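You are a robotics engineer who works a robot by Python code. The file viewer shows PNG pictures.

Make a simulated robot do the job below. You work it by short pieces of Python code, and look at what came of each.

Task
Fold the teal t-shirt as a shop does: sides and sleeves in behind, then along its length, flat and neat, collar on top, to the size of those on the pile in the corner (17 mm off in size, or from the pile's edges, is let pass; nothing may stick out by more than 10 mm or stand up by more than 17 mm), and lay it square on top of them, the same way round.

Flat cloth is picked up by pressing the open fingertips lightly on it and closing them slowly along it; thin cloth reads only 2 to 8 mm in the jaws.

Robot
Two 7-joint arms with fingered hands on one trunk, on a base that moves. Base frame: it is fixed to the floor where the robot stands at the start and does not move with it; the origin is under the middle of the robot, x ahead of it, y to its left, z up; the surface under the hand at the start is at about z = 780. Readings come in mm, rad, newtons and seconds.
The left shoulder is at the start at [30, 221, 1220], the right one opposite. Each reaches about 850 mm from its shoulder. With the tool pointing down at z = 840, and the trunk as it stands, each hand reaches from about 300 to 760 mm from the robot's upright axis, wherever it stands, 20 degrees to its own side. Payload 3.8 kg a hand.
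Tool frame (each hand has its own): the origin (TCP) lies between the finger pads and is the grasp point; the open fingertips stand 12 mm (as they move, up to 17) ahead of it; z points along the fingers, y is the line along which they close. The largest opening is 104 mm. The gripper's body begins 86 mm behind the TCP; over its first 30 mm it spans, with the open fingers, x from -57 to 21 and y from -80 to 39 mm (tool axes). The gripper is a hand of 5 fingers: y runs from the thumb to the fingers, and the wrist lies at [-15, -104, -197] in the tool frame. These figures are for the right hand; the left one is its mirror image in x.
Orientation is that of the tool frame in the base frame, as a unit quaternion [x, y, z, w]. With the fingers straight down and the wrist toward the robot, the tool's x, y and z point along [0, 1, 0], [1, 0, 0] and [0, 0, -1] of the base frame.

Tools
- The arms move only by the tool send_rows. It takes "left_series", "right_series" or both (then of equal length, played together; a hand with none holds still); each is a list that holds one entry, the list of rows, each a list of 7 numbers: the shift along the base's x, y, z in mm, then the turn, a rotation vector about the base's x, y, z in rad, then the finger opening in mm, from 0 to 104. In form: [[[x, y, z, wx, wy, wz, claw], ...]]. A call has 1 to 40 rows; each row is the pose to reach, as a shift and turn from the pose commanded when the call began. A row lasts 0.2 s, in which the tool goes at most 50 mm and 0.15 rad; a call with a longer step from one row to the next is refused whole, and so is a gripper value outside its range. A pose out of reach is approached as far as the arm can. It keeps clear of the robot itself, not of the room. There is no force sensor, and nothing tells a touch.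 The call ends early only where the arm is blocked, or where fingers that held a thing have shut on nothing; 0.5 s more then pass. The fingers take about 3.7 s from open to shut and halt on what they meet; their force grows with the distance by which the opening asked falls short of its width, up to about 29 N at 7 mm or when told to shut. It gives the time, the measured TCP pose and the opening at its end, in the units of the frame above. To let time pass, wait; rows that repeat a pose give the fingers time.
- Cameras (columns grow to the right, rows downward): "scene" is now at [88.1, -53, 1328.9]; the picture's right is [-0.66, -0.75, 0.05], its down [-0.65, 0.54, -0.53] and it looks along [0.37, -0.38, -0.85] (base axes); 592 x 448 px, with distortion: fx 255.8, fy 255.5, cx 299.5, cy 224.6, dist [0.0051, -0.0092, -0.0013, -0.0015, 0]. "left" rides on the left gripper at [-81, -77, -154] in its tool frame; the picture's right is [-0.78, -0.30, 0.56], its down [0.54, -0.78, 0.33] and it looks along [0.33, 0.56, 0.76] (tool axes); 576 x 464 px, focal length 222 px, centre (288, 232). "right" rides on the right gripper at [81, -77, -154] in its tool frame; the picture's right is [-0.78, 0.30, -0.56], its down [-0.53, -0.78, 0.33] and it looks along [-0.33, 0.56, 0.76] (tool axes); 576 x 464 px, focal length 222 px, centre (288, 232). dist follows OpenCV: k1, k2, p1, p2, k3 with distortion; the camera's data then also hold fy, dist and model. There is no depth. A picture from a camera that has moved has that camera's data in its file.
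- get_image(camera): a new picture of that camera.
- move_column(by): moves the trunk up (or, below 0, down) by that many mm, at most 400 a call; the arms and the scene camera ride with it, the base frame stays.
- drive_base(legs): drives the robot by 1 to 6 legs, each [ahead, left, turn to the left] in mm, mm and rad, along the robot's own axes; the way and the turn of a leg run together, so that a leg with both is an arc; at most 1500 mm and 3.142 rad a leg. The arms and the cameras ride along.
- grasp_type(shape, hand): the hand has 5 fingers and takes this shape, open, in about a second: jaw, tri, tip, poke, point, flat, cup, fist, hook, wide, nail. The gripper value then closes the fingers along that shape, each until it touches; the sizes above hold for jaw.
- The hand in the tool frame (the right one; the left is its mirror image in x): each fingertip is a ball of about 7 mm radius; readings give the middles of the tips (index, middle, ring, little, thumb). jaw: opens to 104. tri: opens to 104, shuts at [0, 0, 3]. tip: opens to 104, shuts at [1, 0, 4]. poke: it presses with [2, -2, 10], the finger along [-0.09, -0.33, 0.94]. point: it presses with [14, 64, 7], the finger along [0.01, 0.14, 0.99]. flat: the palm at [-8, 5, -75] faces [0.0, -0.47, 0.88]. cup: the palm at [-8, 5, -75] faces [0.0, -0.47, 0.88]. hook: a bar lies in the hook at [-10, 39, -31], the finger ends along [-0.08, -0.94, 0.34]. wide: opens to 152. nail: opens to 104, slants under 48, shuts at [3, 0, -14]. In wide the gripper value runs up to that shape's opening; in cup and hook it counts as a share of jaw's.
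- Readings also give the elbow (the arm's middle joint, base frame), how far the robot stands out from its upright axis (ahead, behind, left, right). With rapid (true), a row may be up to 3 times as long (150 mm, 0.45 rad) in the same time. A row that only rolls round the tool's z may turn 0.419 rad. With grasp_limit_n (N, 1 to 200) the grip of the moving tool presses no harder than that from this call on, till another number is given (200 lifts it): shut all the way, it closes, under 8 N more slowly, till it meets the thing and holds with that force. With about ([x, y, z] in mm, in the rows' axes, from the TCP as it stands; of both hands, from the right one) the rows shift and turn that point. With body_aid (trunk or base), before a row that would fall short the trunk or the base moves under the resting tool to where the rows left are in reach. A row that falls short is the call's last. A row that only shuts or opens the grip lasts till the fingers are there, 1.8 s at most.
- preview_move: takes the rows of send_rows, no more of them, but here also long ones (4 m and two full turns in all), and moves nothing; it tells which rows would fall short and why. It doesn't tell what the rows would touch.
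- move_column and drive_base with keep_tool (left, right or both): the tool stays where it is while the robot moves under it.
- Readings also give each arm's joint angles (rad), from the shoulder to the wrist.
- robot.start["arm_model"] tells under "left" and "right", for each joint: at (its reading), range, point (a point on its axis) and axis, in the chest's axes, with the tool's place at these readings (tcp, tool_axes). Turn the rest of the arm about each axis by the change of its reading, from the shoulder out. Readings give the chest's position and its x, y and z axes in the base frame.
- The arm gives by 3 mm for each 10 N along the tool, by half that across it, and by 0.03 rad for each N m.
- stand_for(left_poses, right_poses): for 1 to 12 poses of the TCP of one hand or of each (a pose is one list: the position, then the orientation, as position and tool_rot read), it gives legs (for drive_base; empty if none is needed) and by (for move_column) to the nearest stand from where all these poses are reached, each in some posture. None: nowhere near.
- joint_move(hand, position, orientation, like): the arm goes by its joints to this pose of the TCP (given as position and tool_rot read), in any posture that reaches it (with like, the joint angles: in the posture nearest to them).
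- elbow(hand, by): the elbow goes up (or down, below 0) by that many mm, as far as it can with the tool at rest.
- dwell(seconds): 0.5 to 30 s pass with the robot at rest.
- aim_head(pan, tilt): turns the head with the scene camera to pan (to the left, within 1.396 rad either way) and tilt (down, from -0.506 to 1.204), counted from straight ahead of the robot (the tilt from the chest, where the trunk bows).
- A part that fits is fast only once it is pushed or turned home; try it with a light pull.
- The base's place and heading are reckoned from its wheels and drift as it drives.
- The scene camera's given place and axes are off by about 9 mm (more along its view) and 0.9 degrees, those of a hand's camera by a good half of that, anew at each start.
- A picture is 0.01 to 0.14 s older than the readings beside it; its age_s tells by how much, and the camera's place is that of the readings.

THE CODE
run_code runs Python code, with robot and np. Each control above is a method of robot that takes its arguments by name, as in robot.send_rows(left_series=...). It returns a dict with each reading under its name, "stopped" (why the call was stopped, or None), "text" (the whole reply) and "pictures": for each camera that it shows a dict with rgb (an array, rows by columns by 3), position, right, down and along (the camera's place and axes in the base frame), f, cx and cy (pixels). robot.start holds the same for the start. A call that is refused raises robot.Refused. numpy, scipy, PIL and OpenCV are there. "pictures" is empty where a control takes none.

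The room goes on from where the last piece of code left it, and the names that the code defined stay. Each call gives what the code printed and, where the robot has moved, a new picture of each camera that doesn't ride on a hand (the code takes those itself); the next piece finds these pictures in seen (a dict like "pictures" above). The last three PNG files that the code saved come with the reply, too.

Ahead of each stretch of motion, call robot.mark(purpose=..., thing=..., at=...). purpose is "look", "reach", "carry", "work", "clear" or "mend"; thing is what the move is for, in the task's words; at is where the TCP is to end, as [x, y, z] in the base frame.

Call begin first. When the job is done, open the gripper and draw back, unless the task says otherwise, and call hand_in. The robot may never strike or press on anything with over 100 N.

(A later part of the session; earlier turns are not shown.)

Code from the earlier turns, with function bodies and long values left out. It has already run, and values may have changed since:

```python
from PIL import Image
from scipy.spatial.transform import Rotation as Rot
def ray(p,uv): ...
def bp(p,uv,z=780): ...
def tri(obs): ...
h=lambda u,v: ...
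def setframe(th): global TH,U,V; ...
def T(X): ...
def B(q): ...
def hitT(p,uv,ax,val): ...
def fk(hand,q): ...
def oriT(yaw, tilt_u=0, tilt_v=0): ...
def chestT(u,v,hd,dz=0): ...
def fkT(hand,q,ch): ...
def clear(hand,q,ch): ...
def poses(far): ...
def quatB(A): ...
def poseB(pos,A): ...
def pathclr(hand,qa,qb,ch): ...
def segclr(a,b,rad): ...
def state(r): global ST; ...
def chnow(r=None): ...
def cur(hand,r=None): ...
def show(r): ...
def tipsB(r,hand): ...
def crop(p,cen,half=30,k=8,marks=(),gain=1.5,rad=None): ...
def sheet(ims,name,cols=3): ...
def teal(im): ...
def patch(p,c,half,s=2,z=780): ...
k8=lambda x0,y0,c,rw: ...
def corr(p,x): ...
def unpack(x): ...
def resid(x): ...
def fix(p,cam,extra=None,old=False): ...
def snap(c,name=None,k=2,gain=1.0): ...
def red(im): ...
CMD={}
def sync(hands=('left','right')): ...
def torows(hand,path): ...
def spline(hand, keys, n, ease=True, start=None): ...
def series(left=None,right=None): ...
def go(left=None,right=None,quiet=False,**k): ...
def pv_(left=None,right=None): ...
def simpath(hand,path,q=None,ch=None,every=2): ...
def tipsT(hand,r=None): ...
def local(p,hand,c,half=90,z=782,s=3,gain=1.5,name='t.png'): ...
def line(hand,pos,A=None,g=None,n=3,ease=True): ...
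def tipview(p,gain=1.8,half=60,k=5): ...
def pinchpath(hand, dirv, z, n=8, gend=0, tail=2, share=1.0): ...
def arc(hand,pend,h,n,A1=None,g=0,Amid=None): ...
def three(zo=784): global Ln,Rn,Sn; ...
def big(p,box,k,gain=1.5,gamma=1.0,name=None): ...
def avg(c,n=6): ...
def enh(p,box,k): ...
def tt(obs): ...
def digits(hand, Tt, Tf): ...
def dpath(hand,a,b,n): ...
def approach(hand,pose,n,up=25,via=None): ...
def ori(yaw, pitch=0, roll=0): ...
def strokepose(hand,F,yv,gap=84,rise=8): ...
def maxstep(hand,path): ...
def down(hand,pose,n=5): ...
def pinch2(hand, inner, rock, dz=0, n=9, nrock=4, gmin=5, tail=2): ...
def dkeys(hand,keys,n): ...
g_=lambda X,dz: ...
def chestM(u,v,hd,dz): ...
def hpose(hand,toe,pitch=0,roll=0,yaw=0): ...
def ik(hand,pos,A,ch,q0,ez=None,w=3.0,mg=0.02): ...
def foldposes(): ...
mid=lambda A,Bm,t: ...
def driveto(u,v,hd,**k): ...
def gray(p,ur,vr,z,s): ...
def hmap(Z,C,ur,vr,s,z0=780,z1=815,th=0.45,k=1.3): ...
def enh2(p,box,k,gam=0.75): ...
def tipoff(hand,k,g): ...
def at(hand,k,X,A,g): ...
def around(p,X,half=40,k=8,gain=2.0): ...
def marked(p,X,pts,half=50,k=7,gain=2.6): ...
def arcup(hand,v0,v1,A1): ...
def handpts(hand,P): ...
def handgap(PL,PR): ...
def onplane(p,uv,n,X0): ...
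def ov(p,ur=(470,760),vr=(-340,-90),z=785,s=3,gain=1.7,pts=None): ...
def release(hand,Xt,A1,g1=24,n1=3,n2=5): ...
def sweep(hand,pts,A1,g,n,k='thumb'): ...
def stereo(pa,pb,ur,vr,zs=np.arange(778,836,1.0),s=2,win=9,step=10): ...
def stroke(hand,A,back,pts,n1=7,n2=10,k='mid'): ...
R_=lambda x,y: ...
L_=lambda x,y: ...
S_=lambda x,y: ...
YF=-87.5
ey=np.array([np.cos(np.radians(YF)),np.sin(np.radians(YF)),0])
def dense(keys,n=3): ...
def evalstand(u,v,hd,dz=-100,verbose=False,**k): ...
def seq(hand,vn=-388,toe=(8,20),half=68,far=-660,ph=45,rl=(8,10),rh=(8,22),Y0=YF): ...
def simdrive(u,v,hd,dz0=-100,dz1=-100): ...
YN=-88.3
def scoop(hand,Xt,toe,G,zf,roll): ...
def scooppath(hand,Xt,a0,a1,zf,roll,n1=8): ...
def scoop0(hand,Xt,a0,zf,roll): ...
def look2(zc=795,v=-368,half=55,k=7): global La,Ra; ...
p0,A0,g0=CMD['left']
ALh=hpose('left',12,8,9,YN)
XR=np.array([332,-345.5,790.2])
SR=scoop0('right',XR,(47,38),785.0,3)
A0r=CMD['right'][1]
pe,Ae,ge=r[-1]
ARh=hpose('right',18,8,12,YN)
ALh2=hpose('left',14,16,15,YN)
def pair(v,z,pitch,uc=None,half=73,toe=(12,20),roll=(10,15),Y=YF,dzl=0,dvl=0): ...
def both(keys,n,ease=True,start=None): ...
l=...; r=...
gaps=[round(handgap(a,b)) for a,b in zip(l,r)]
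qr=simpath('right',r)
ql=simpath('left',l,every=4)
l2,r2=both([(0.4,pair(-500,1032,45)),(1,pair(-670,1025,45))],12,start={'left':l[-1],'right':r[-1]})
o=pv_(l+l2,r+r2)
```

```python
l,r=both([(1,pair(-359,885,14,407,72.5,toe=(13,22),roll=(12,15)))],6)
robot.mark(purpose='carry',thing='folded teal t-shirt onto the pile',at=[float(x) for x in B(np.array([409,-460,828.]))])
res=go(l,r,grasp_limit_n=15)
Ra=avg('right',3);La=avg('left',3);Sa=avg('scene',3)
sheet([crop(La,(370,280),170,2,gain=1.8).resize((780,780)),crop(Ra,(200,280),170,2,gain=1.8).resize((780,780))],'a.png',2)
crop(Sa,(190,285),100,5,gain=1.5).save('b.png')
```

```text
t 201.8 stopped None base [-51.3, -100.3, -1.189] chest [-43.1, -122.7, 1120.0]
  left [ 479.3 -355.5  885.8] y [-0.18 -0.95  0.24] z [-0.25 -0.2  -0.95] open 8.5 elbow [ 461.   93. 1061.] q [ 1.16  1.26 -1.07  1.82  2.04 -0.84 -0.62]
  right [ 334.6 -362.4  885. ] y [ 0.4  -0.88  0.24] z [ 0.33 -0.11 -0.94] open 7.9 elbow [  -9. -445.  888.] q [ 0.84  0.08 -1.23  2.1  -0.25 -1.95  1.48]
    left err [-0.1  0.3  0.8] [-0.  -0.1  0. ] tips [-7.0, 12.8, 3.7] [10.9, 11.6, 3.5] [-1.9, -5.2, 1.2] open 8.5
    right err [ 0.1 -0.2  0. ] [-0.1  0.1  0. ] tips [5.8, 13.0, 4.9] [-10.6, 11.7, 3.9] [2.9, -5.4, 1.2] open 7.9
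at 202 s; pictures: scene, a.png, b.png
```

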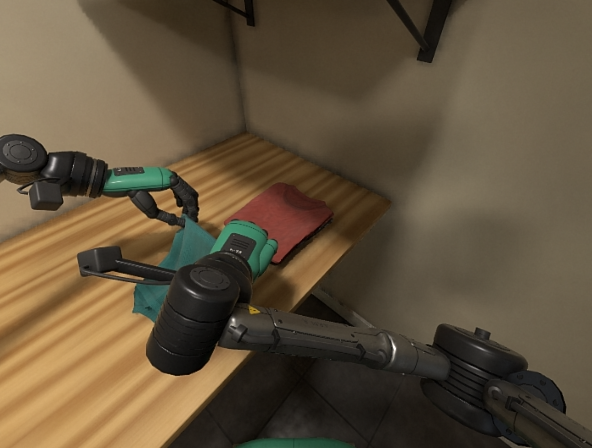

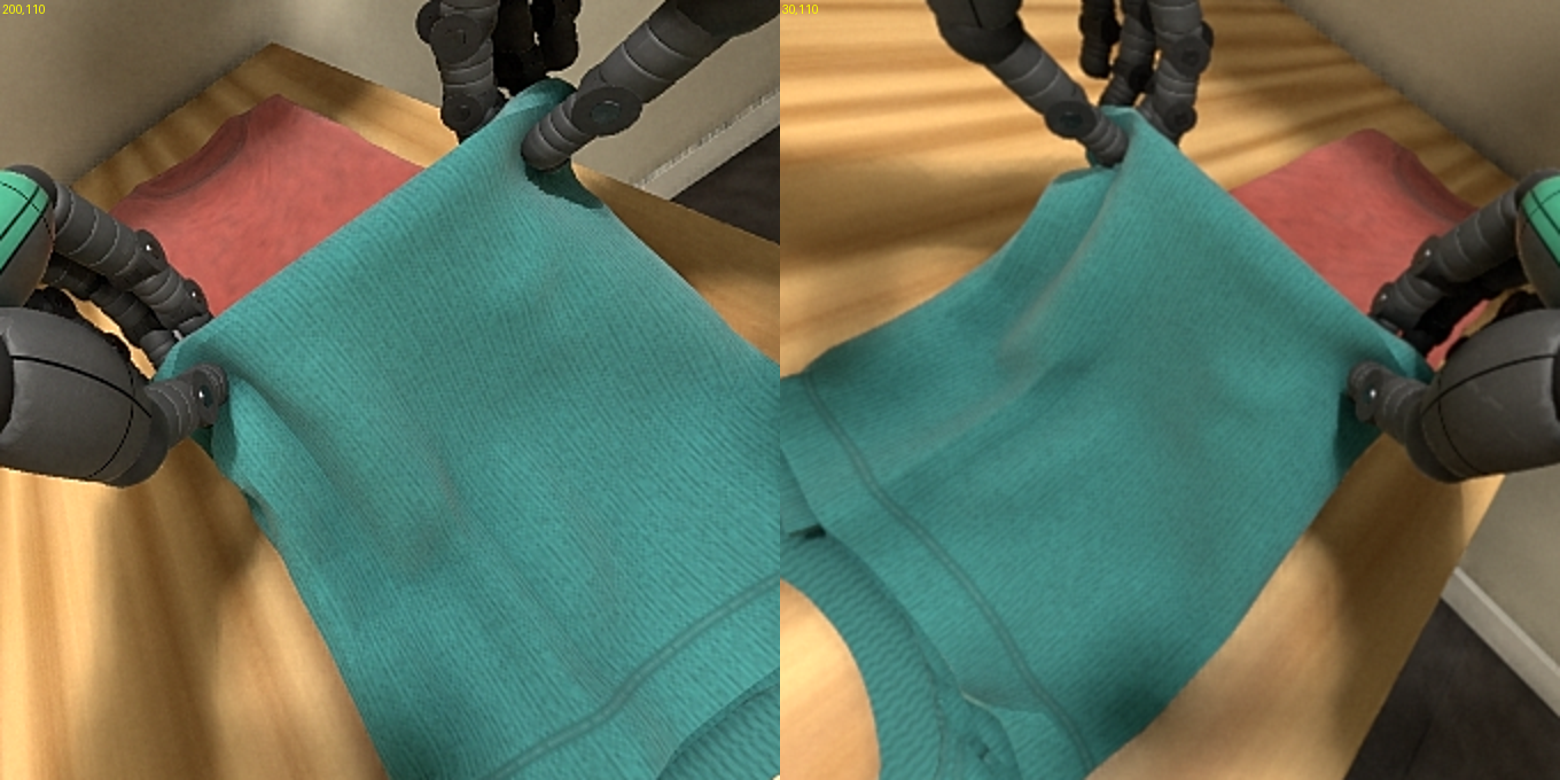

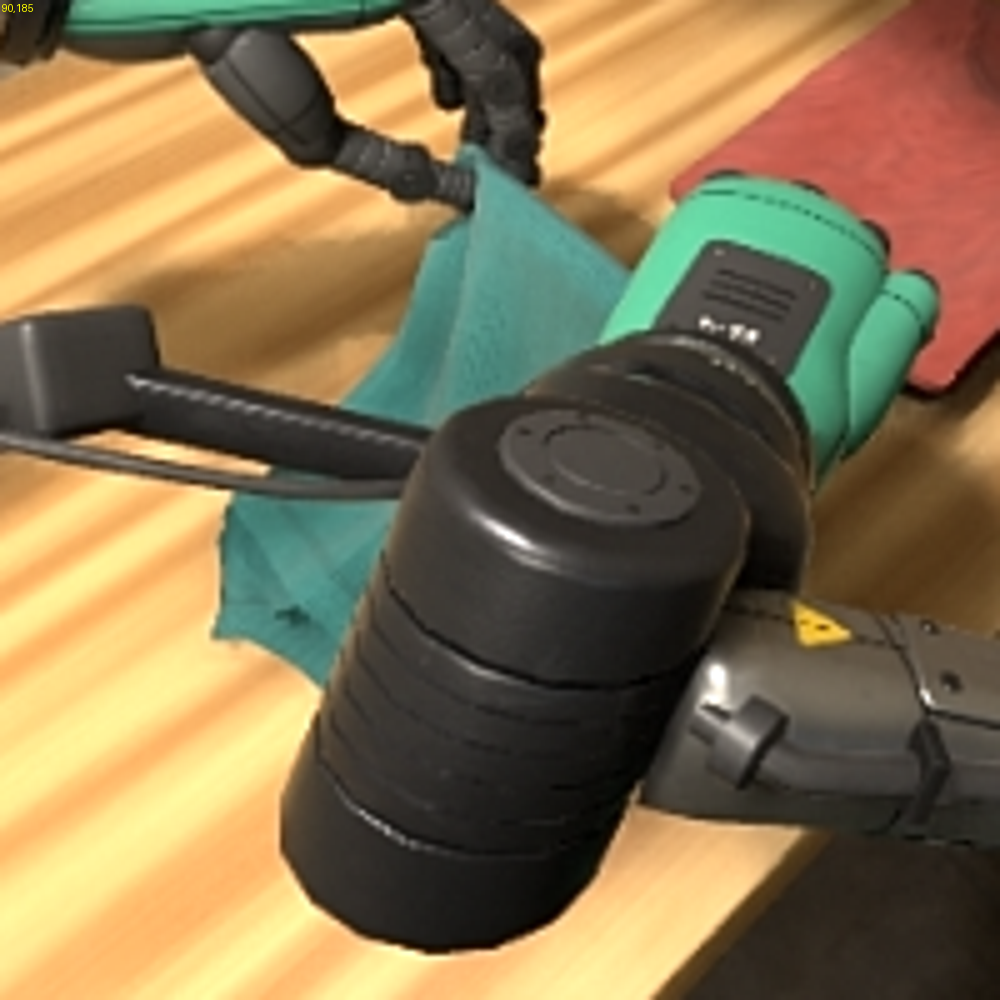

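```python
l,r=both([(0.5,pair(-370,960,23,407,72.3,toe=(12,23),roll=(11,16))),(1,pair(-395,1028,33,407,72.3,toe=(12,23),roll=(11,16)))],11)
print(maxstep('left',l),maxstep('right',r)); o=pv_(l,r)
if 'every row is in reach' in o['text']:
    res=go(l,r,grasp_limit_n=15)
    Ra=avg('right',3);La=avg('left',3);Sa=avg('scene',3)
    sheet([Image.fromarray(np.clip(p['rgb']*1.6,0,255).astype(np.uint8)).resize((864,696),Image.BICUBIC) for p in (La,Ra)],'a.png',2)
    crop(Sa,(200,240),110,4,gain=1.5).save('b.png')
```

```text
(np.float64(16.6), 0.039) (np.float64(16.6), 0.039)
every row is in reach
left fingertips at the last pose, as now bent (base frame): [[303.0, -539.0, 1033.0], [318.0, -548.0, 1030.0], [335.0, -553.0, 1027.0], [352.0, -559.0, 1036.0], [316.0, -528.0, 1025.0]]
right fingertips at the last pose, as now bent (base frame): [[187.0, -501.0, 1032.0], [170.0, -504.0, 1029.0], [152.0, -501.0, 1025.0], [135.0, -499.0, 1032.0], [181.0, -484.0, 1025.0]]
t 204.5 stopped None base [-51.3, -100.3, -1.189] chest [-43.1, -122.7, 1120.4]
  left [ 478.7 -391.8 1028. ] y [-0.14 -0.83  0.54] z [-0.28 -0.49 -0.82] open 8.4 elbow [ 463.   97. 1078.] q [ 1.25  1.29 -0.94  1.85  2.3  -0.75 -0.7 ]
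  right [ 335.  -398.2 1028.1] y [ 0.36 -0.76  0.54] z [ 0.47 -0.35 -0.81] open 7.2 elbow [  28. -456.  921.] q [ 0.99  0.01 -1.12  2.21 -0.45 -2.    1.16]
    left err [-0.6  0.   0. ] [ 0.1 -0.1 -0.3] tips [-7.0, 12.8, 3.7] [10.9, 11.6, 3.5] [-1.9, -5.2, 1.2] open 8.4
    right err [ 0.2 -0.1  0.1] [0.  0.1 0.1] tips [6.5, 12.5, 5.2] [-10.6, 11.7, 3.9] [2.9, -5.4, 1.2] open 7.2
at 205 s; pictures: scene, a.png, b.png
```

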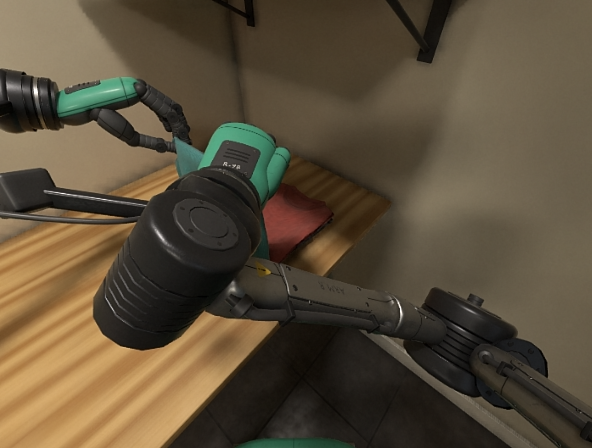

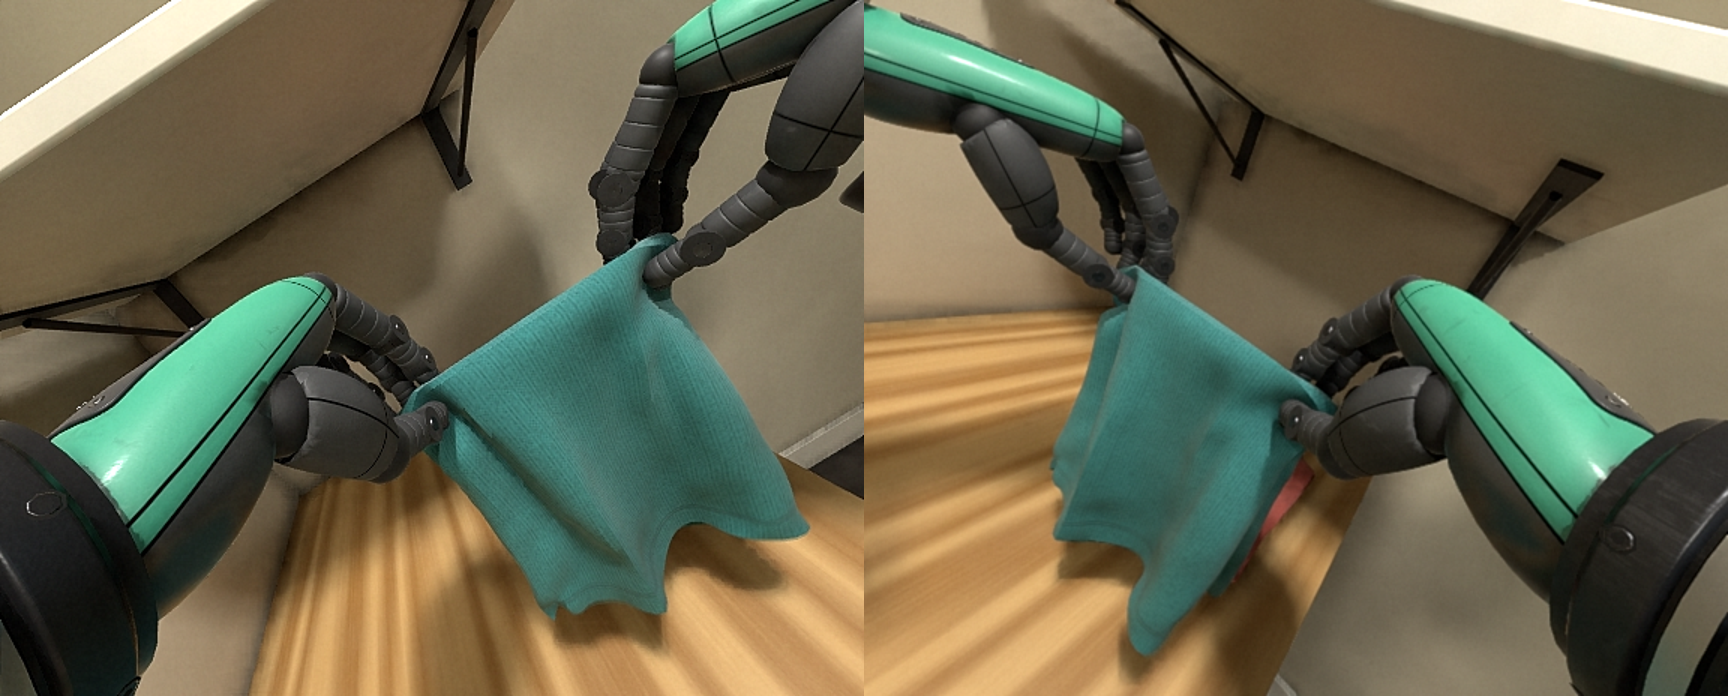

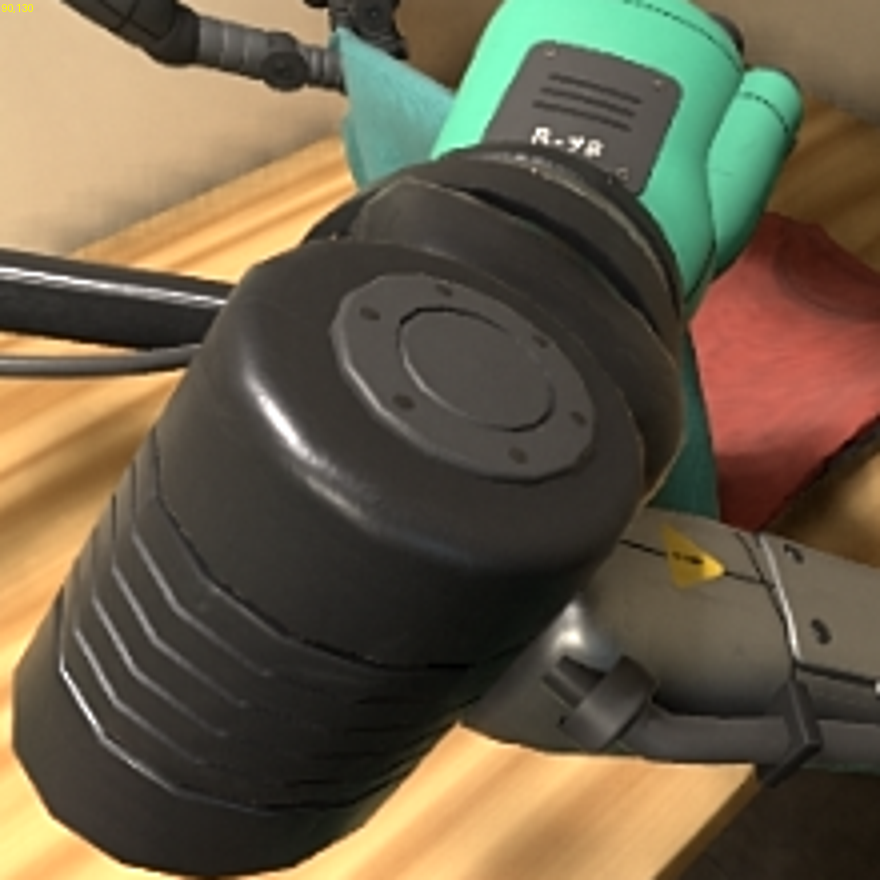

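```python
Ra=avg('right',8);La=avg('left',8)
sheet([crop(La,(440,340),110,4,gain=1.9),crop(Ra,(200,350),110,4,gain=1.9)],'a.png',2)
for p in (La,Ra): print(T(np.array(p['position'])).round())
```

```text
[ 455. -234. 1123.]
[ 300. -240. 1127.]
at 206 s; pictures: a.png
```

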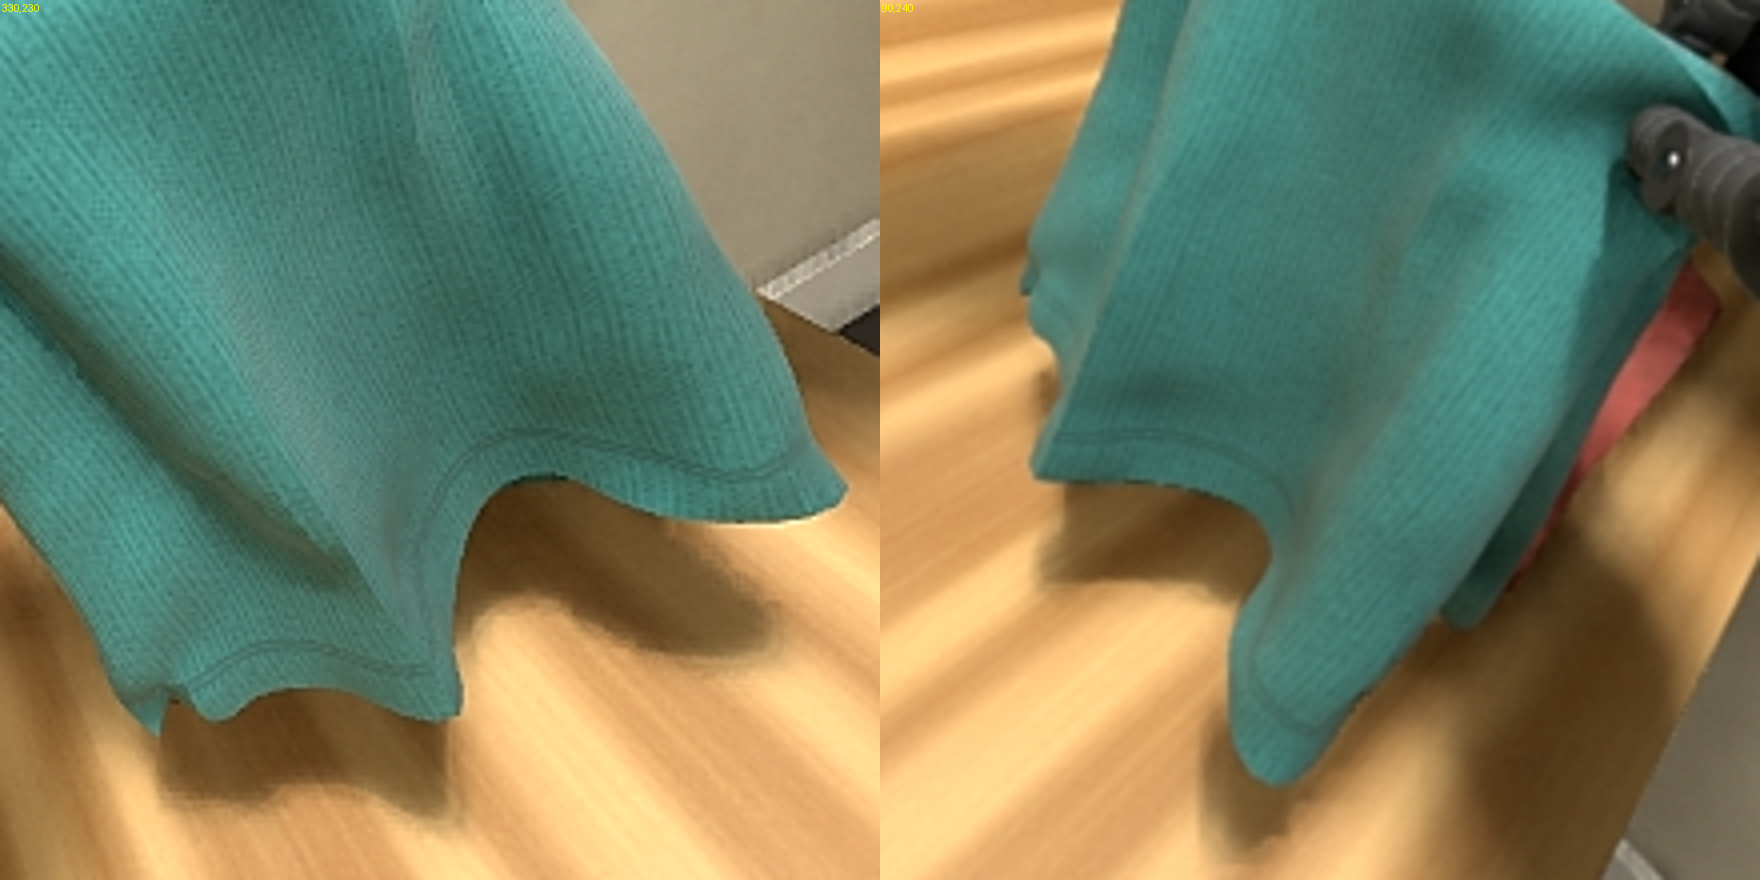

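```python
L_=lambda x,y:(La,(330+x/4-.5,230+y/4-.5)); R_=lambda x,y:(Ra,(90+(x-880)/4-.5,240+y/4-.5))
Lc=np.array([(158,737),(178,698),(215,721),(260,695),(305,686),(370,700),(420,718),(460,715),(455,640),(462,550),(490,495),(545,477),(620,503),(700,520),(780,521),(830,508),(847,488)],float)
Rc=np.array([(1022,294),(1028,315),(1050,338),(1060,380),(1045,430),(1032,462),(1040,478),(1110,479),(1180,486),(1240,507),(1272,550),(1255,590),(1232,630),(1228,700),(1240,755),(1275,785),(1310,765)],float)
Rd=np.concatenate([np.linspace(a,b,20,endpoint=False) for a,b in zip(Rc[:-1],Rc[1:])])
for i,pl_ in enumerate(Lc):
    es=[tt([L_(*pl_),R_(*q)]) for q in Rd]; e=np.array([x[1].sum() for x in es])
    idx=[j for j in range(1,len(e)-1) if e[j]<=e[j-1] and e[j]<e[j+1] and e[j]<2.0]
    print(i,pl_,[(round(j/20,1),es[j][0].round().tolist()) for j in idx])
print('shoulder near',[T(bp(Ra,R_(1465,628)[1],z)).round() for z in (840,850,860)])
```

```text
0 [158. 737.] [(0.5, [490.0, -374.0, 836.0]), (0.7, [490.0, -375.0, 834.0]), (0.8, [490.0, -376.0, 831.0]), (0.9, [490.0, -377.0, 829.0]), (1.7, [492.0, -386.0, 812.0]), (2.0, [493.0, -389.0, 804.0]), (8.5, [538.0, -572.0, 432.0]), (10.2, [593.0, -795.0, -25.0])]
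1 [178. 698.] []
2 [215. 721.] [(2.5, [475.0, -378.0, 822.0]), (8.0, [488.0, -472.0, 624.0]), (10.6, [511.0, -640.0, 272.0])]
3 [260. 695.] [(2.5, [460.0, -366.0, 846.0]), (7.9, [462.0, -438.0, 695.0]), (10.7, [467.0, -557.0, 446.0])]
4 [305. 686.] [(3.1, [449.0, -361.0, 852.0]), (7.6, [447.0, -407.0, 751.0]), (11.1, [442.0, -509.0, 532.0])]
5 [370. 700.] [(4.0, [438.0, -351.0, 854.0]), (6.8, [435.0, -369.0, 813.0]), (12.1, [421.0, -467.0, 586.0])]
6 [420. 718.] [(5.5, [431.0, -345.0, 850.0]), (5.7, [430.0, -346.0, 848.0]), (5.9, [430.0, -347.0, 846.0]), (6.0, [430.0, -348.0, 844.0]), (12.8, [406.0, -458.0, 573.0]), (15.8, [380.0, -574.0, 287.0])]
7 [460. 715.] [(13.2, [392.0, -444.0, 592.0]), (15.3, [372.0, -514.0, 415.0])]
8 [455. 640.] [(4.0, [419.0, -336.0, 892.0]), (6.8, [414.0, -350.0, 860.0]), (12.0, [392.0, -412.0, 719.0])]
9 [462. 550.] [(1.5, [416.0, -326.0, 940.0]), (2.2, [414.0, -329.0, 932.0]), (2.5, [414.0, -330.0, 929.0]), (8.1, [398.0, -365.0, 858.0]), (10.5, [384.0, -398.0, 791.0])]
10 [490. 495.] [(0.1, [411.0, -318.0, 960.0]), (0.1, [411.0, -318.0, 960.0]), (0.3, [411.0, -319.0, 959.0]), (0.4, [410.0, -319.0, 959.0]), (9.1, [383.0, -372.0, 858.0]), (9.2, [382.0, -374.0, 855.0]), (9.3, [381.0, -376.0, 851.0]), (9.4, [381.0, -377.0, 848.0]), (9.6, [379.0, -379.0, 844.0]), (9.7, [379.0, -380.0, 841.0]), (9.8, [378.0, -382.0, 838.0]), (9.9, [377.0, -384.0, 834.0])]
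11 [545. 477.] [(0.5, [405.0, -314.0, 966.0]), (0.6, [405.0, -314.0, 966.0]), (0.8, [404.0, -315.0, 965.0]), (0.9, [404.0, -315.0, 964.0]), (2.0, [402.0, -318.0, 957.0]), (2.2, [401.0, -319.0, 955.0]), (8.5, [381.0, -352.0, 892.0]), (10.2, [369.0, -371.0, 856.0])]
12 [620. 503.] [(3.5, [394.0, -316.0, 948.0]), (7.2, [385.0, -328.0, 922.0]), (11.6, [362.0, -357.0, 858.0])]
13 [700. 520.] [(4.8, [387.0, -309.0, 947.0]), (5.0, [387.0, -309.0, 946.0]), (5.3, [386.0, -310.0, 945.0]), (5.7, [386.0, -310.0, 944.0]), (6.2, [385.0, -312.0, 940.0]), (12.7, [353.0, -347.0, 858.0])]
14 [780. 521.] [(13.8, [341.0, -341.0, 856.0]), (14.8, [333.0, -348.0, 837.0]), (14.9, [331.0, -350.0, 834.0])]
15 [830. 508.] [(14.0, [337.0, -335.0, 869.0]), (14.2, [335.0, -336.0, 865.0])]
16 [847. 488.] [(14.1, [335.0, -332.0, 877.0]), (14.2, [334.0, -333.0, 874.0]), (14.4, [333.0, -334.0, 872.0]), (14.6, [331.0, -336.0, 869.0]), (14.8, [330.0, -337.0, 866.0]), (14.9, [328.0, -338.0, 863.0])]
shoulder near [array([ 319., -405.,  840.]), array([ 318., -399.,  850.]), array([ 317., -394.,  860.])]
at 206 s; pictures: none, as the robot has not moved
```

```python
def Aq(hand,toe,pitch,conv,Y=YF):
    ax=np.array([-np.sin(np.radians(Y)),np.cos(np.radians(Y)),0])
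    return Rot.from_rotvec(-np.radians(pitch)*ax).as_matrix()@hpose(hand,toe,0,conv,Y)
def pair2(v,z,pitch,uc=None,half=72.3,toe=(17,25),conv=(3,5),Y=YF,dp=(0,0),dzl=0,dvl=0):
    uc=408+(v+431)*ey[0]/ey[1] if uc is None else uc
    e=np.array([-np.sin(np.radians(Y)),np.cos(np.radians(Y)),0]); c=np.array([uc,v,z])
    return {'left':(c+half*e+[0,dvl,dzl],Aq('left',toe[0],pitch+dp[0],conv[0],Y),0),'right':(c-half*e,Aq('right',toe[1],pitch+dp[1],conv[1],Y),0)}
P=pair2(-660,1030,42,dp=(-4,4)); print(P['left'][1].round(2),P['right'][1].round(2),handgap(P['left'],P['right']))
l,r=both([(0.35,pair2(-490,1032,40,toe=(12,18),conv=(12,20),dp=(-2,2))),(1,pair2(-660,1030,42,dp=(-4,4)))],14)
gaps=[round(handgap(a,b)) for a,b in zip(l,r)]; print(gaps,maxstep('left',l),maxstep('right',r))
o=pv_(l,r); qr=simpath('right',r); ql=simpath('left',l,every=2)
l2,r2=both([(0.2,pair2(-668,985,42,dp=(-4,4))),(0.6,pair2(-560,915,45,dp=(-4,4))),(1,pair2(-455,832,50,toe=(14,20),conv=(6,12),dp=(-3,3)))],12,start={'left':l[-1],'right':r[-1]})
print([round(handgap(a,b)) for a,b in zip(l2,r2)])
o=pv_(l+l2,r+r2); simpath('right',r2,q=qr,every=2); simpath('left',l2,q=ql,every=3);
```

```text
[[ 0.97 -0.26 -0.02]
 [-0.22 -0.77 -0.6 ]
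 [ 0.14  0.59 -0.8 ]] [[ 0.89  0.45  0.11]
 [ 0.39 -0.61 -0.69]
 [-0.24  0.65 -0.72]] 22.419930096275593
[100, 93, 85, 76, 67, 59, 53, 47, 41, 36, 31, 27, 24, 22] (np.float64(23.6), 0.033) (np.float64(23.6), 0.053)
every row is in reach
left fingertips at the last pose, as now bent (base frame): [[222.0, -791.0, 1034.0], [238.0, -800.0, 1036.0], [255.0, -804.0, 1038.0], [270.0, -807.0, 1051.0], [236.0, -781.0, 1026.0]]
right fingertips at the last pose, as now bent (base frame): [[107.0, -754.0, 1033.0], [90.0, -754.0, 1038.0], [72.0, -747.0, 1040.0], [61.0, -741.0, 1053.0], [100.0, -738.0, 1025.0]]
1 [ 0.99  0.05 -1.08  2.19 -0.46 -1.97  1.11] 0.0 elbow [  21. -464.  923.] wrist [ 200. -276. 1125.] clr 76
3 [ 1.03  0.11 -1.06  2.15 -0.45 -1.94  1.07] 0.0 elbow [  12. -481.  930.] wrist [ 212. -302. 1121.] clr 68
5 [ 1.06  0.18 -1.02  2.09 -0.43 -1.88  1.02] 0.0 elbow [   0. -499.  939.] wrist [ 225. -336. 1116.] clr 68
7 [ 1.09  0.24 -0.98  2.02 -0.38 -1.8   0.97] 0.0 elbow [ -12. -514.  948.] wrist [ 237. -377. 1115.] clr 63
9 [ 1.12  0.29 -0.96  1.94 -0.35 -1.72  0.92] 0.0 elbow [ -20. -527.  958.] wrist [ 248. -415. 1113.] clr 56
11 [ 1.15  0.32 -0.95  1.86 -0.32 -1.66  0.88] 0.0 elbow [ -26. -535.  966.] wrist [ 257. -448. 1110.] clr 58
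13 [ 1.17  0.34 -0.94  1.8  -0.31 -1.61  0.85] 0.0 elbow [ -28. -540.  972.] wrist [ 264. -470. 1107.] clr 61
1 [ 1.28  1.21 -0.97  1.81  2.22 -0.71 -0.67] 0.0 elbow [ 469.   76. 1071.] wrist [ 559. -236. 1130.] clr 81
3 [ 1.33  1.09 -1.    1.74  2.12 -0.67 -0.65] 0.0 elbow [ 476.   44. 1064.] wrist [ 554. -270. 1128.] clr 68
5 [ 1.38  0.96 -1.05  1.64  2.02 -0.63 -0.64] 0.0 elbow [ 480.    4. 1059.] wrist [ 549. -311. 1126.] clr 64
7 [ 1.45  0.81 -1.1   1.5   1.94 -0.62 -0.64] 0.0 elbow [ 479.  -42. 1060.] wrist [ 545. -357. 1128.] clr 58
9 [ 1.49  0.66 -1.13  1.34  1.9  -0.61 -0.68] 0.0 elbow [ 472.  -85. 1063.] wrist [ 542. -400. 1128.] clr 45
11 [ 1.53  0.53 -1.14  1.18  1.88 -0.61 -0.75] 0.0 elbow [ 460. -122. 1067.] wrist [ 539. -436. 1128.] clr 40
13 [ 1.55  0.43 -1.13  1.05  1.88 -0.61 -0.81] 0.0 elbow [ 448. -149. 1070.] wrist [ 536. -461. 1128.] clr 40
[22, 22, 22, 22, 22, 22, 22, 25, 27, 29, 31, 32]
every row is in reach
left fingertips at the last pose, as now bent (base frame): [[285.0, -595.0, 838.0], [300.0, -604.0, 839.0], [318.0, -607.0, 840.0], [334.0, -609.0, 852.0], [298.0, -586.0, 828.0]]
right fingertips at the last pose, as now bent (base frame): [[169.0, -558.0, 838.0], [151.0, -558.0, 840.0], [133.0, -551.0, 840.0], [120.0, -544.0, 851.0], [162.0, -543.0, 826.0]]
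1 [ 1.12  0.36 -0.96  1.78 -0.34 -1.56  0.9 ] 0.0 elbow [ -38. -538.  962.] wrist [ 264. -477. 1079.] clr 89
3 [ 1.07  0.37 -1.01  1.78 -0.41 -1.55  0.97] 0.0 elbow [ -45. -531.  948.] wrist [ 264. -466. 1042.] clr 126
5 [ 0.99  0.31 -1.14  1.84 -0.55 -1.67  1.03] 0.0 elbow [ -39. -510.  926.] wrist [ 261. -399. 1002.] clr 168
7 [ 0.91  0.25 -1.26  1.85 -0.7  -1.74  1.13] 0.0 elbow [ -35. -486.  904.] wrist [ 254. -339.  958.] clr 215
9 [ 0.84  0.2  -1.37  1.81 -0.82 -1.78  1.25] 0.0 elbow [ -35. -463.  887.] wrist [ 246. -294.  914.] clr 253
11 [ 0.79  0.16 -1.44  1.75 -0.9  -1.8   1.35] 0.0 elbow [ -34. -445.  876.] wrist [ 240. -263.  883.] clr 282
2 [ 1.47  0.39 -1.11  0.99  1.91 -0.58 -0.93] 0.0 elbow [ 439. -156. 1048.] wrist [ 537. -469. 1082.] clr 86
5 [ 1.25  0.67 -1.08  1.38  1.93 -0.46 -0.95] 0.0 elbow [ 460.  -68. 1009.] wrist [ 533. -389. 1023.] clr 150
8 [ 0.87  0.86 -0.84  1.6   2.13 -0.42 -1.26] 0.0 elbow [444.  17. 965.] wrist [ 532. -300.  952.] clr 228
11 [ 0.54  0.87 -0.59  1.65  2.32 -0.49 -1.56] 0.0 elbow [413.  61. 934.] wrist [ 532. -244.  897.] clr 278
at 206 s; pictures: scene
```

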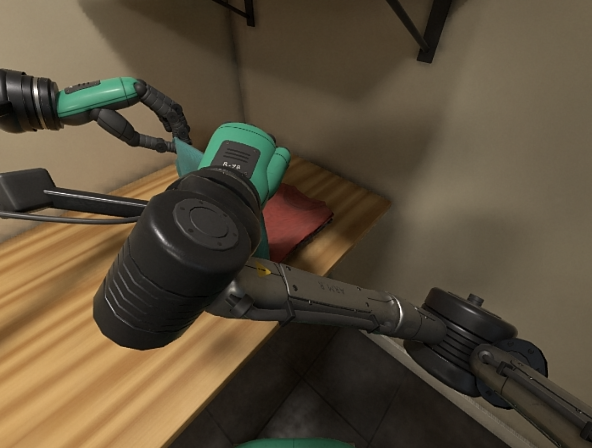

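```python
l,r=both([(0.35,pair2(-490,1032,45,toe=(12,18),conv=(12,20),dp=(-1,2))),(1,pair2(-655,1030,50,dp=(-3,5)))],15)
gaps=[round(handgap(a,b)) for a,b in zip(l,r)]; print(gaps,maxstep('left',l),maxstep('right',r))
o=pv_(l,r); qr=simpath('right',r,every=3); ql=simpath('left',l,every=3)
if min(gaps)>18 and 'every row is in reach' in o['text']:
    res=go(l,r,grasp_limit_n=15)
    Ra=avg('right',5);La=avg('left',5);Sa=avg('scene',5)
    sheet([Image.fromarray(np.clip(p['rgb']*1.6,0,255).astype(np.uint8)).resize((864,696),Image.BICUBIC) for p in (La,Ra)],'a.png',2)
    crop(Sa,(290,190),110,4,gain=1.7).save('b.png')
```

```text
[100, 94, 86, 78, 70, 62, 55, 49, 43, 38, 34, 30, 27, 24, 22] (np.float64(21.6), 0.048) (np.float64(21.6), 0.064)
every row is in reach
left fingertips at the last pose, as now bent (base frame): [[224.0, -786.0, 1035.0], [240.0, -795.0, 1038.0], [257.0, -798.0, 1040.0], [272.0, -799.0, 1053.0], [238.0, -777.0, 1026.0]]
right fingertips at the last pose, as now bent (base frame): [[109.0, -749.0, 1035.0], [91.0, -748.0, 1040.0], [74.0, -741.0, 1042.0], [63.0, -733.0, 1055.0], [101.0, -734.0, 1024.0]]
2 [ 1.02  0.08 -1.1   2.18 -0.48 -1.95  1.1 ] 0.0 elbow [  16. -474.  927.] wrist [ 204. -282. 1118.] clr 74
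5 [ 1.07  0.19 -1.1   2.11 -0.5  -1.87  1.05] 0.0 elbow [  -2. -502.  940.] wrist [ 222. -321. 1100.] clr 74
8 [ 1.11  0.29 -1.07  2.01 -0.46 -1.77  0.99] 0.0 elbow [ -20. -524.  954.] wrist [ 239. -375. 1093.] clr 77
11 [ 1.15  0.35 -1.06  1.91 -0.44 -1.66  0.94] 0.0 elbow [ -32. -538.  966.] wrist [ 254. -423. 1083.] clr 81
14 [ 1.18  0.38 -1.07  1.82 -0.45 -1.59  0.92] 0.0 elbow [ -37. -545.  974.] wrist [ 263. -455. 1076.] clr 86
2 [ 1.26  1.18 -0.96  1.8   2.23 -0.65 -0.73] 0.0 elbow [ 470.   69. 1065.] wrist [ 557. -244. 1121.] clr 78
5 [ 1.27  1.01 -0.98  1.7   2.15 -0.54 -0.81] 0.0 elbow [ 476.   22. 1046.] wrist [ 550. -293. 1105.] clr 72
8 [ 1.36  0.81 -1.05  1.52  2.04 -0.5  -0.82] 0.0 elbow [ 476.  -38. 1043.] wrist [ 544. -354. 1103.] clr 73
11 [ 1.41  0.62 -1.07  1.32  2.   -0.49 -0.9 ] 0.0 elbow [ 465.  -92. 1042.] wrist [ 539. -408. 1099.] clr 71
14 [ 1.43  0.49 -1.06  1.16  1.99 -0.48 -1.  ] 0.0 elbow [ 451. -129. 1042.] wrist [ 536. -443. 1096.] clr 72
t 209.0 stopped None base [-51.3, -100.3, -1.189] chest [-42.9, -123.2, 1119.7]
  left [ 489.4 -651.6 1029.9] y [-0.26 -0.67  0.7 ] z [-0.02 -0.72 -0.7 ] open 8.4 elbow [ 451. -130. 1040.] q [ 1.42  0.48 -1.04  1.16  1.95 -0.5  -0.97]
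  right [ 346.4 -658.8 1030.3] y [ 0.45 -0.5   0.74] z [ 0.11 -0.79 -0.6 ] open 7.0 elbow [ -36. -546.  976.] q [ 1.19  0.38 -1.07  1.82 -0.44 -1.59  0.92]
    left err [-0.6  0.2 -0.1] [0.3 0.1 0.1] tips [-7.0, 12.8, 3.7] [10.9, 11.6, 3.5] [-1.9, -5.2, 1.2] open 8.4
    right err [ 0.9 -0.7  0.3] [0.2 0.1 0.1] tips [7.6, 13.2, 6.1] [-10.6, 11.7, 3.9] [2.8, -5.0, 0.8] open 7.0
at 210 s; pictures: scene, a.png, b.png
```

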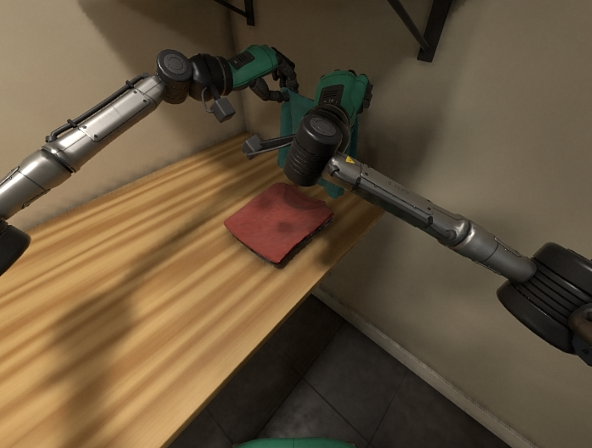

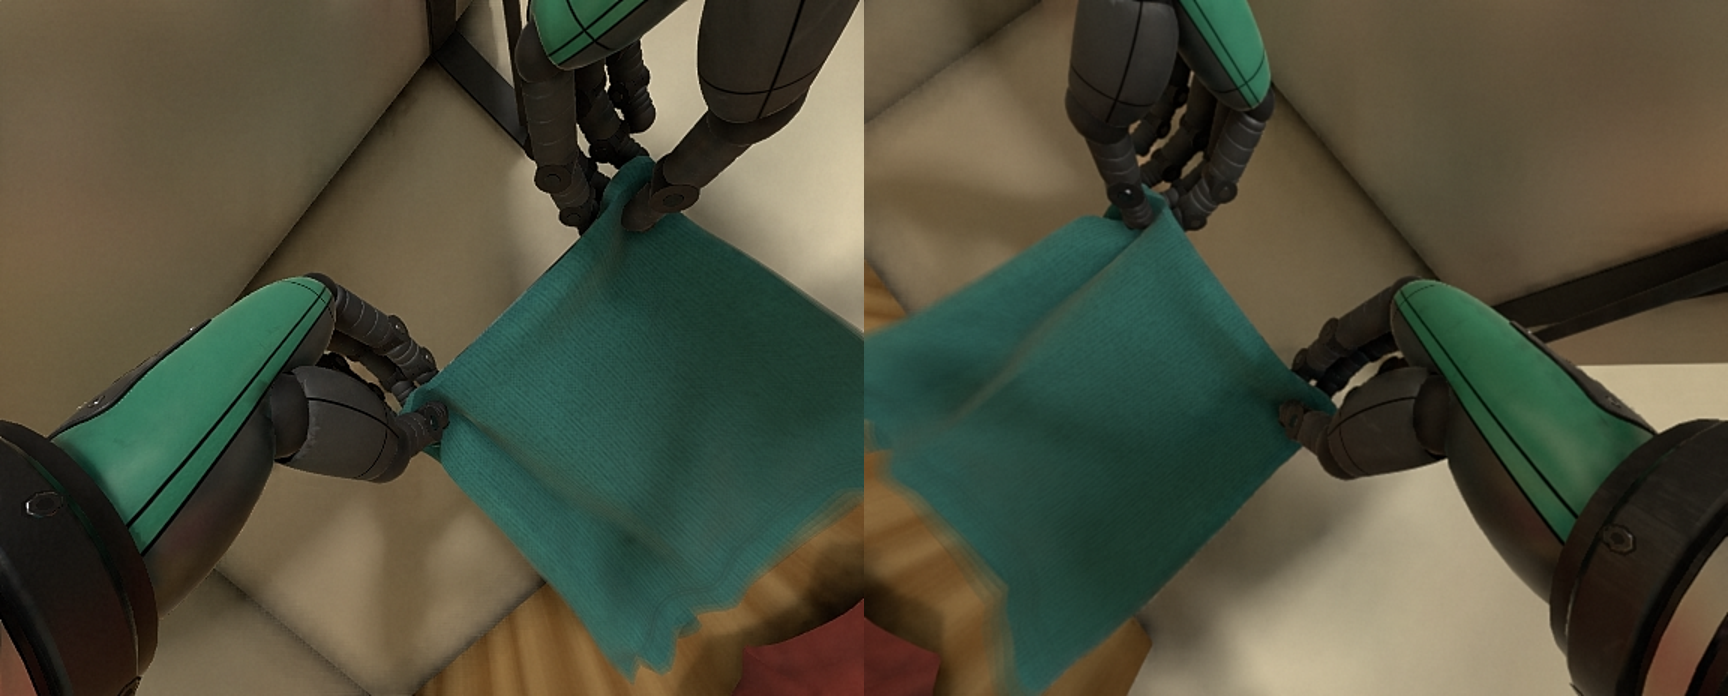

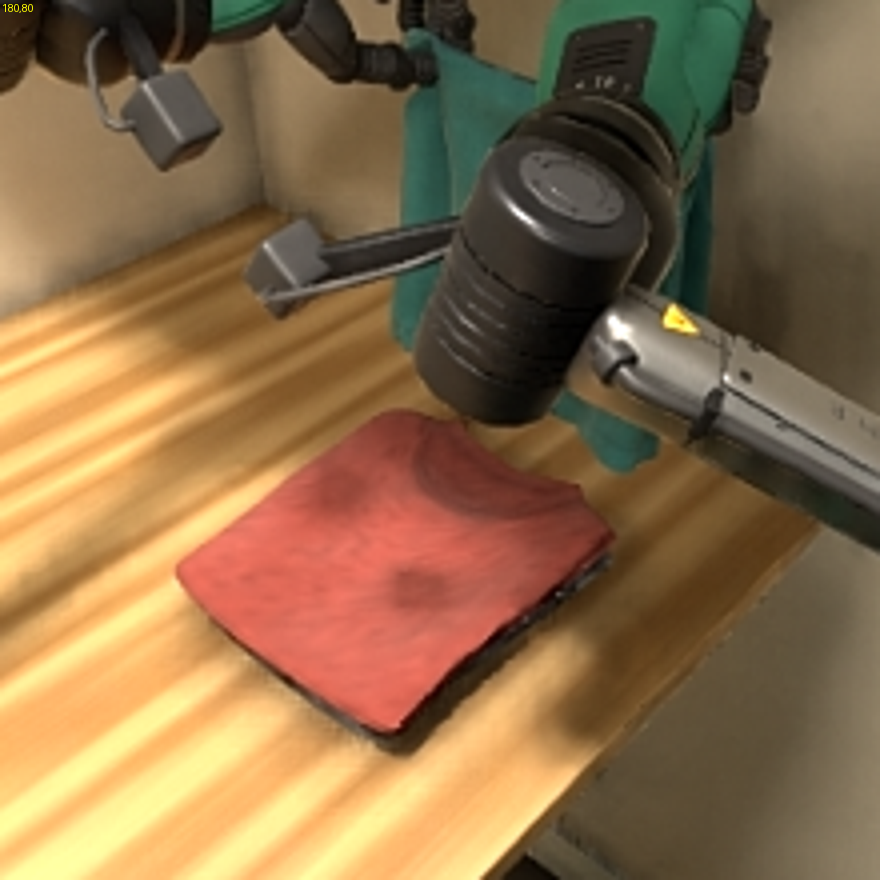

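```python
Ls=[snap('left') for _ in range(1)]; Rs=[snap('right') for _ in range(1)]
Ra=avg('right',4);La=avg('left',4)
sheet([crop(La,(470,360),105,4,gain=2.2),crop(Ra,(105,360),105,4,gain=2.2)],'a.png',2)
for p in (La,Ra): print(T(np.array(p['position'])).round())
```

```text
[ 435. -479. 1067.]
[ 366. -469. 1039.]
at 210 s; pictures: a.png
```

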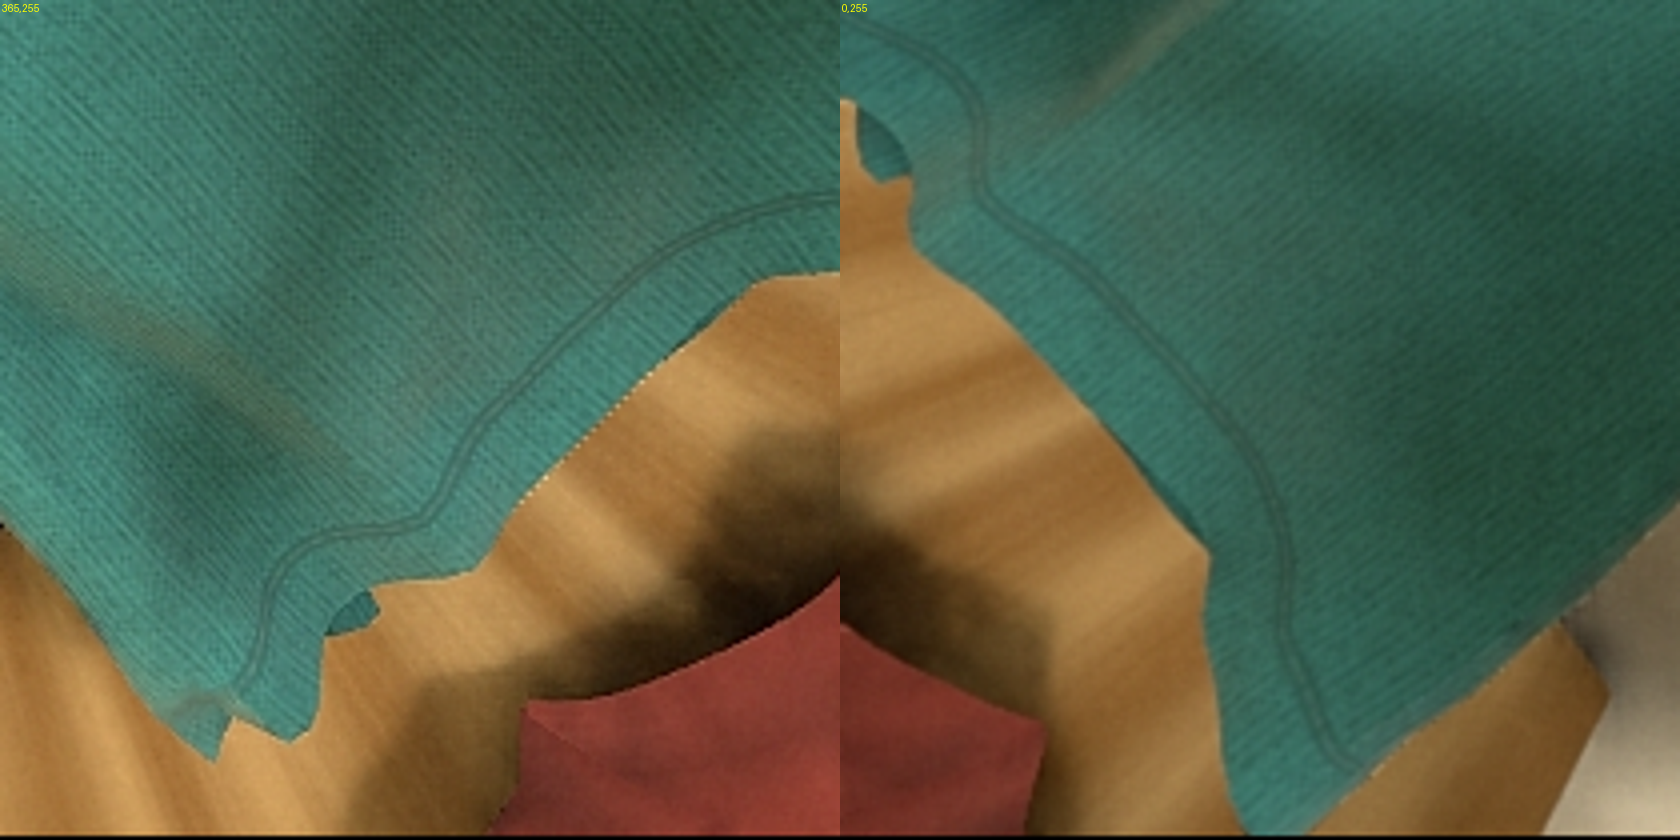

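```python
L_=lambda x,y:(La,(365+x/4-.5,255+y/4-.5)); R_=lambda x,y:(Ra,(0+(x-840)/4-.5,255+y/4-.5))
print('flute',tt([L_(478,570),R_(915,248)]),'stitch',tt([L_(425,520),R_(985,200)]))
print('flap tip',tt([L_(380,610),R_(880,183)]))
print('mid',tt([L_(760,282),R_(1208,552)]))
print('red tips',T(bp(La,L_(527,702)[1],800)).round(),T(bp(La,L_(527,702)[1],808)).round(),T(bp(Ra,R_(1045,725)[1],800)).round(),T(bp(Ra,R_(1045,725)[1],808)).round())
for z in (845,855): print('far corner',T(bp(La,L_(213,762)[1],z)).round(),T(bp(La,L_(300,742)[1],z)).round(),'near',T(bp(Ra,R_(1270,840)[1],z)).round())
Sa=avg('scene',8)
ov(Sa,z=808,ur=(280,560),vr=(-700,-400),s=3.6,gain=1.8).save('a.png')
```

```text
flute (array([ 449.8, -639.6,  848.5]), array([1.5, 1.5])) stitch (array([ 450.1, -642. ,  861.4]), array([1.4, 1.4]))
flap tip (array([ 473.1, -656.2,  831.9]), array([1.4, 1.4]))
mid (array([ 371.1, -649.4,  849.9]), array([1., 1.]))
red tips [ 465. -649.  800.] [ 464. -644.  808.] [ 364. -656.  800.] [ 364. -650.  808.]
far corner [ 520. -640.  845.] [ 501. -634.  845.] near [ 324. -637.  845.]
far corner [ 516. -633.  855.] [ 498. -627.  855.] near [ 326. -628.  855.]
at 210 s; pictures: a.png
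```

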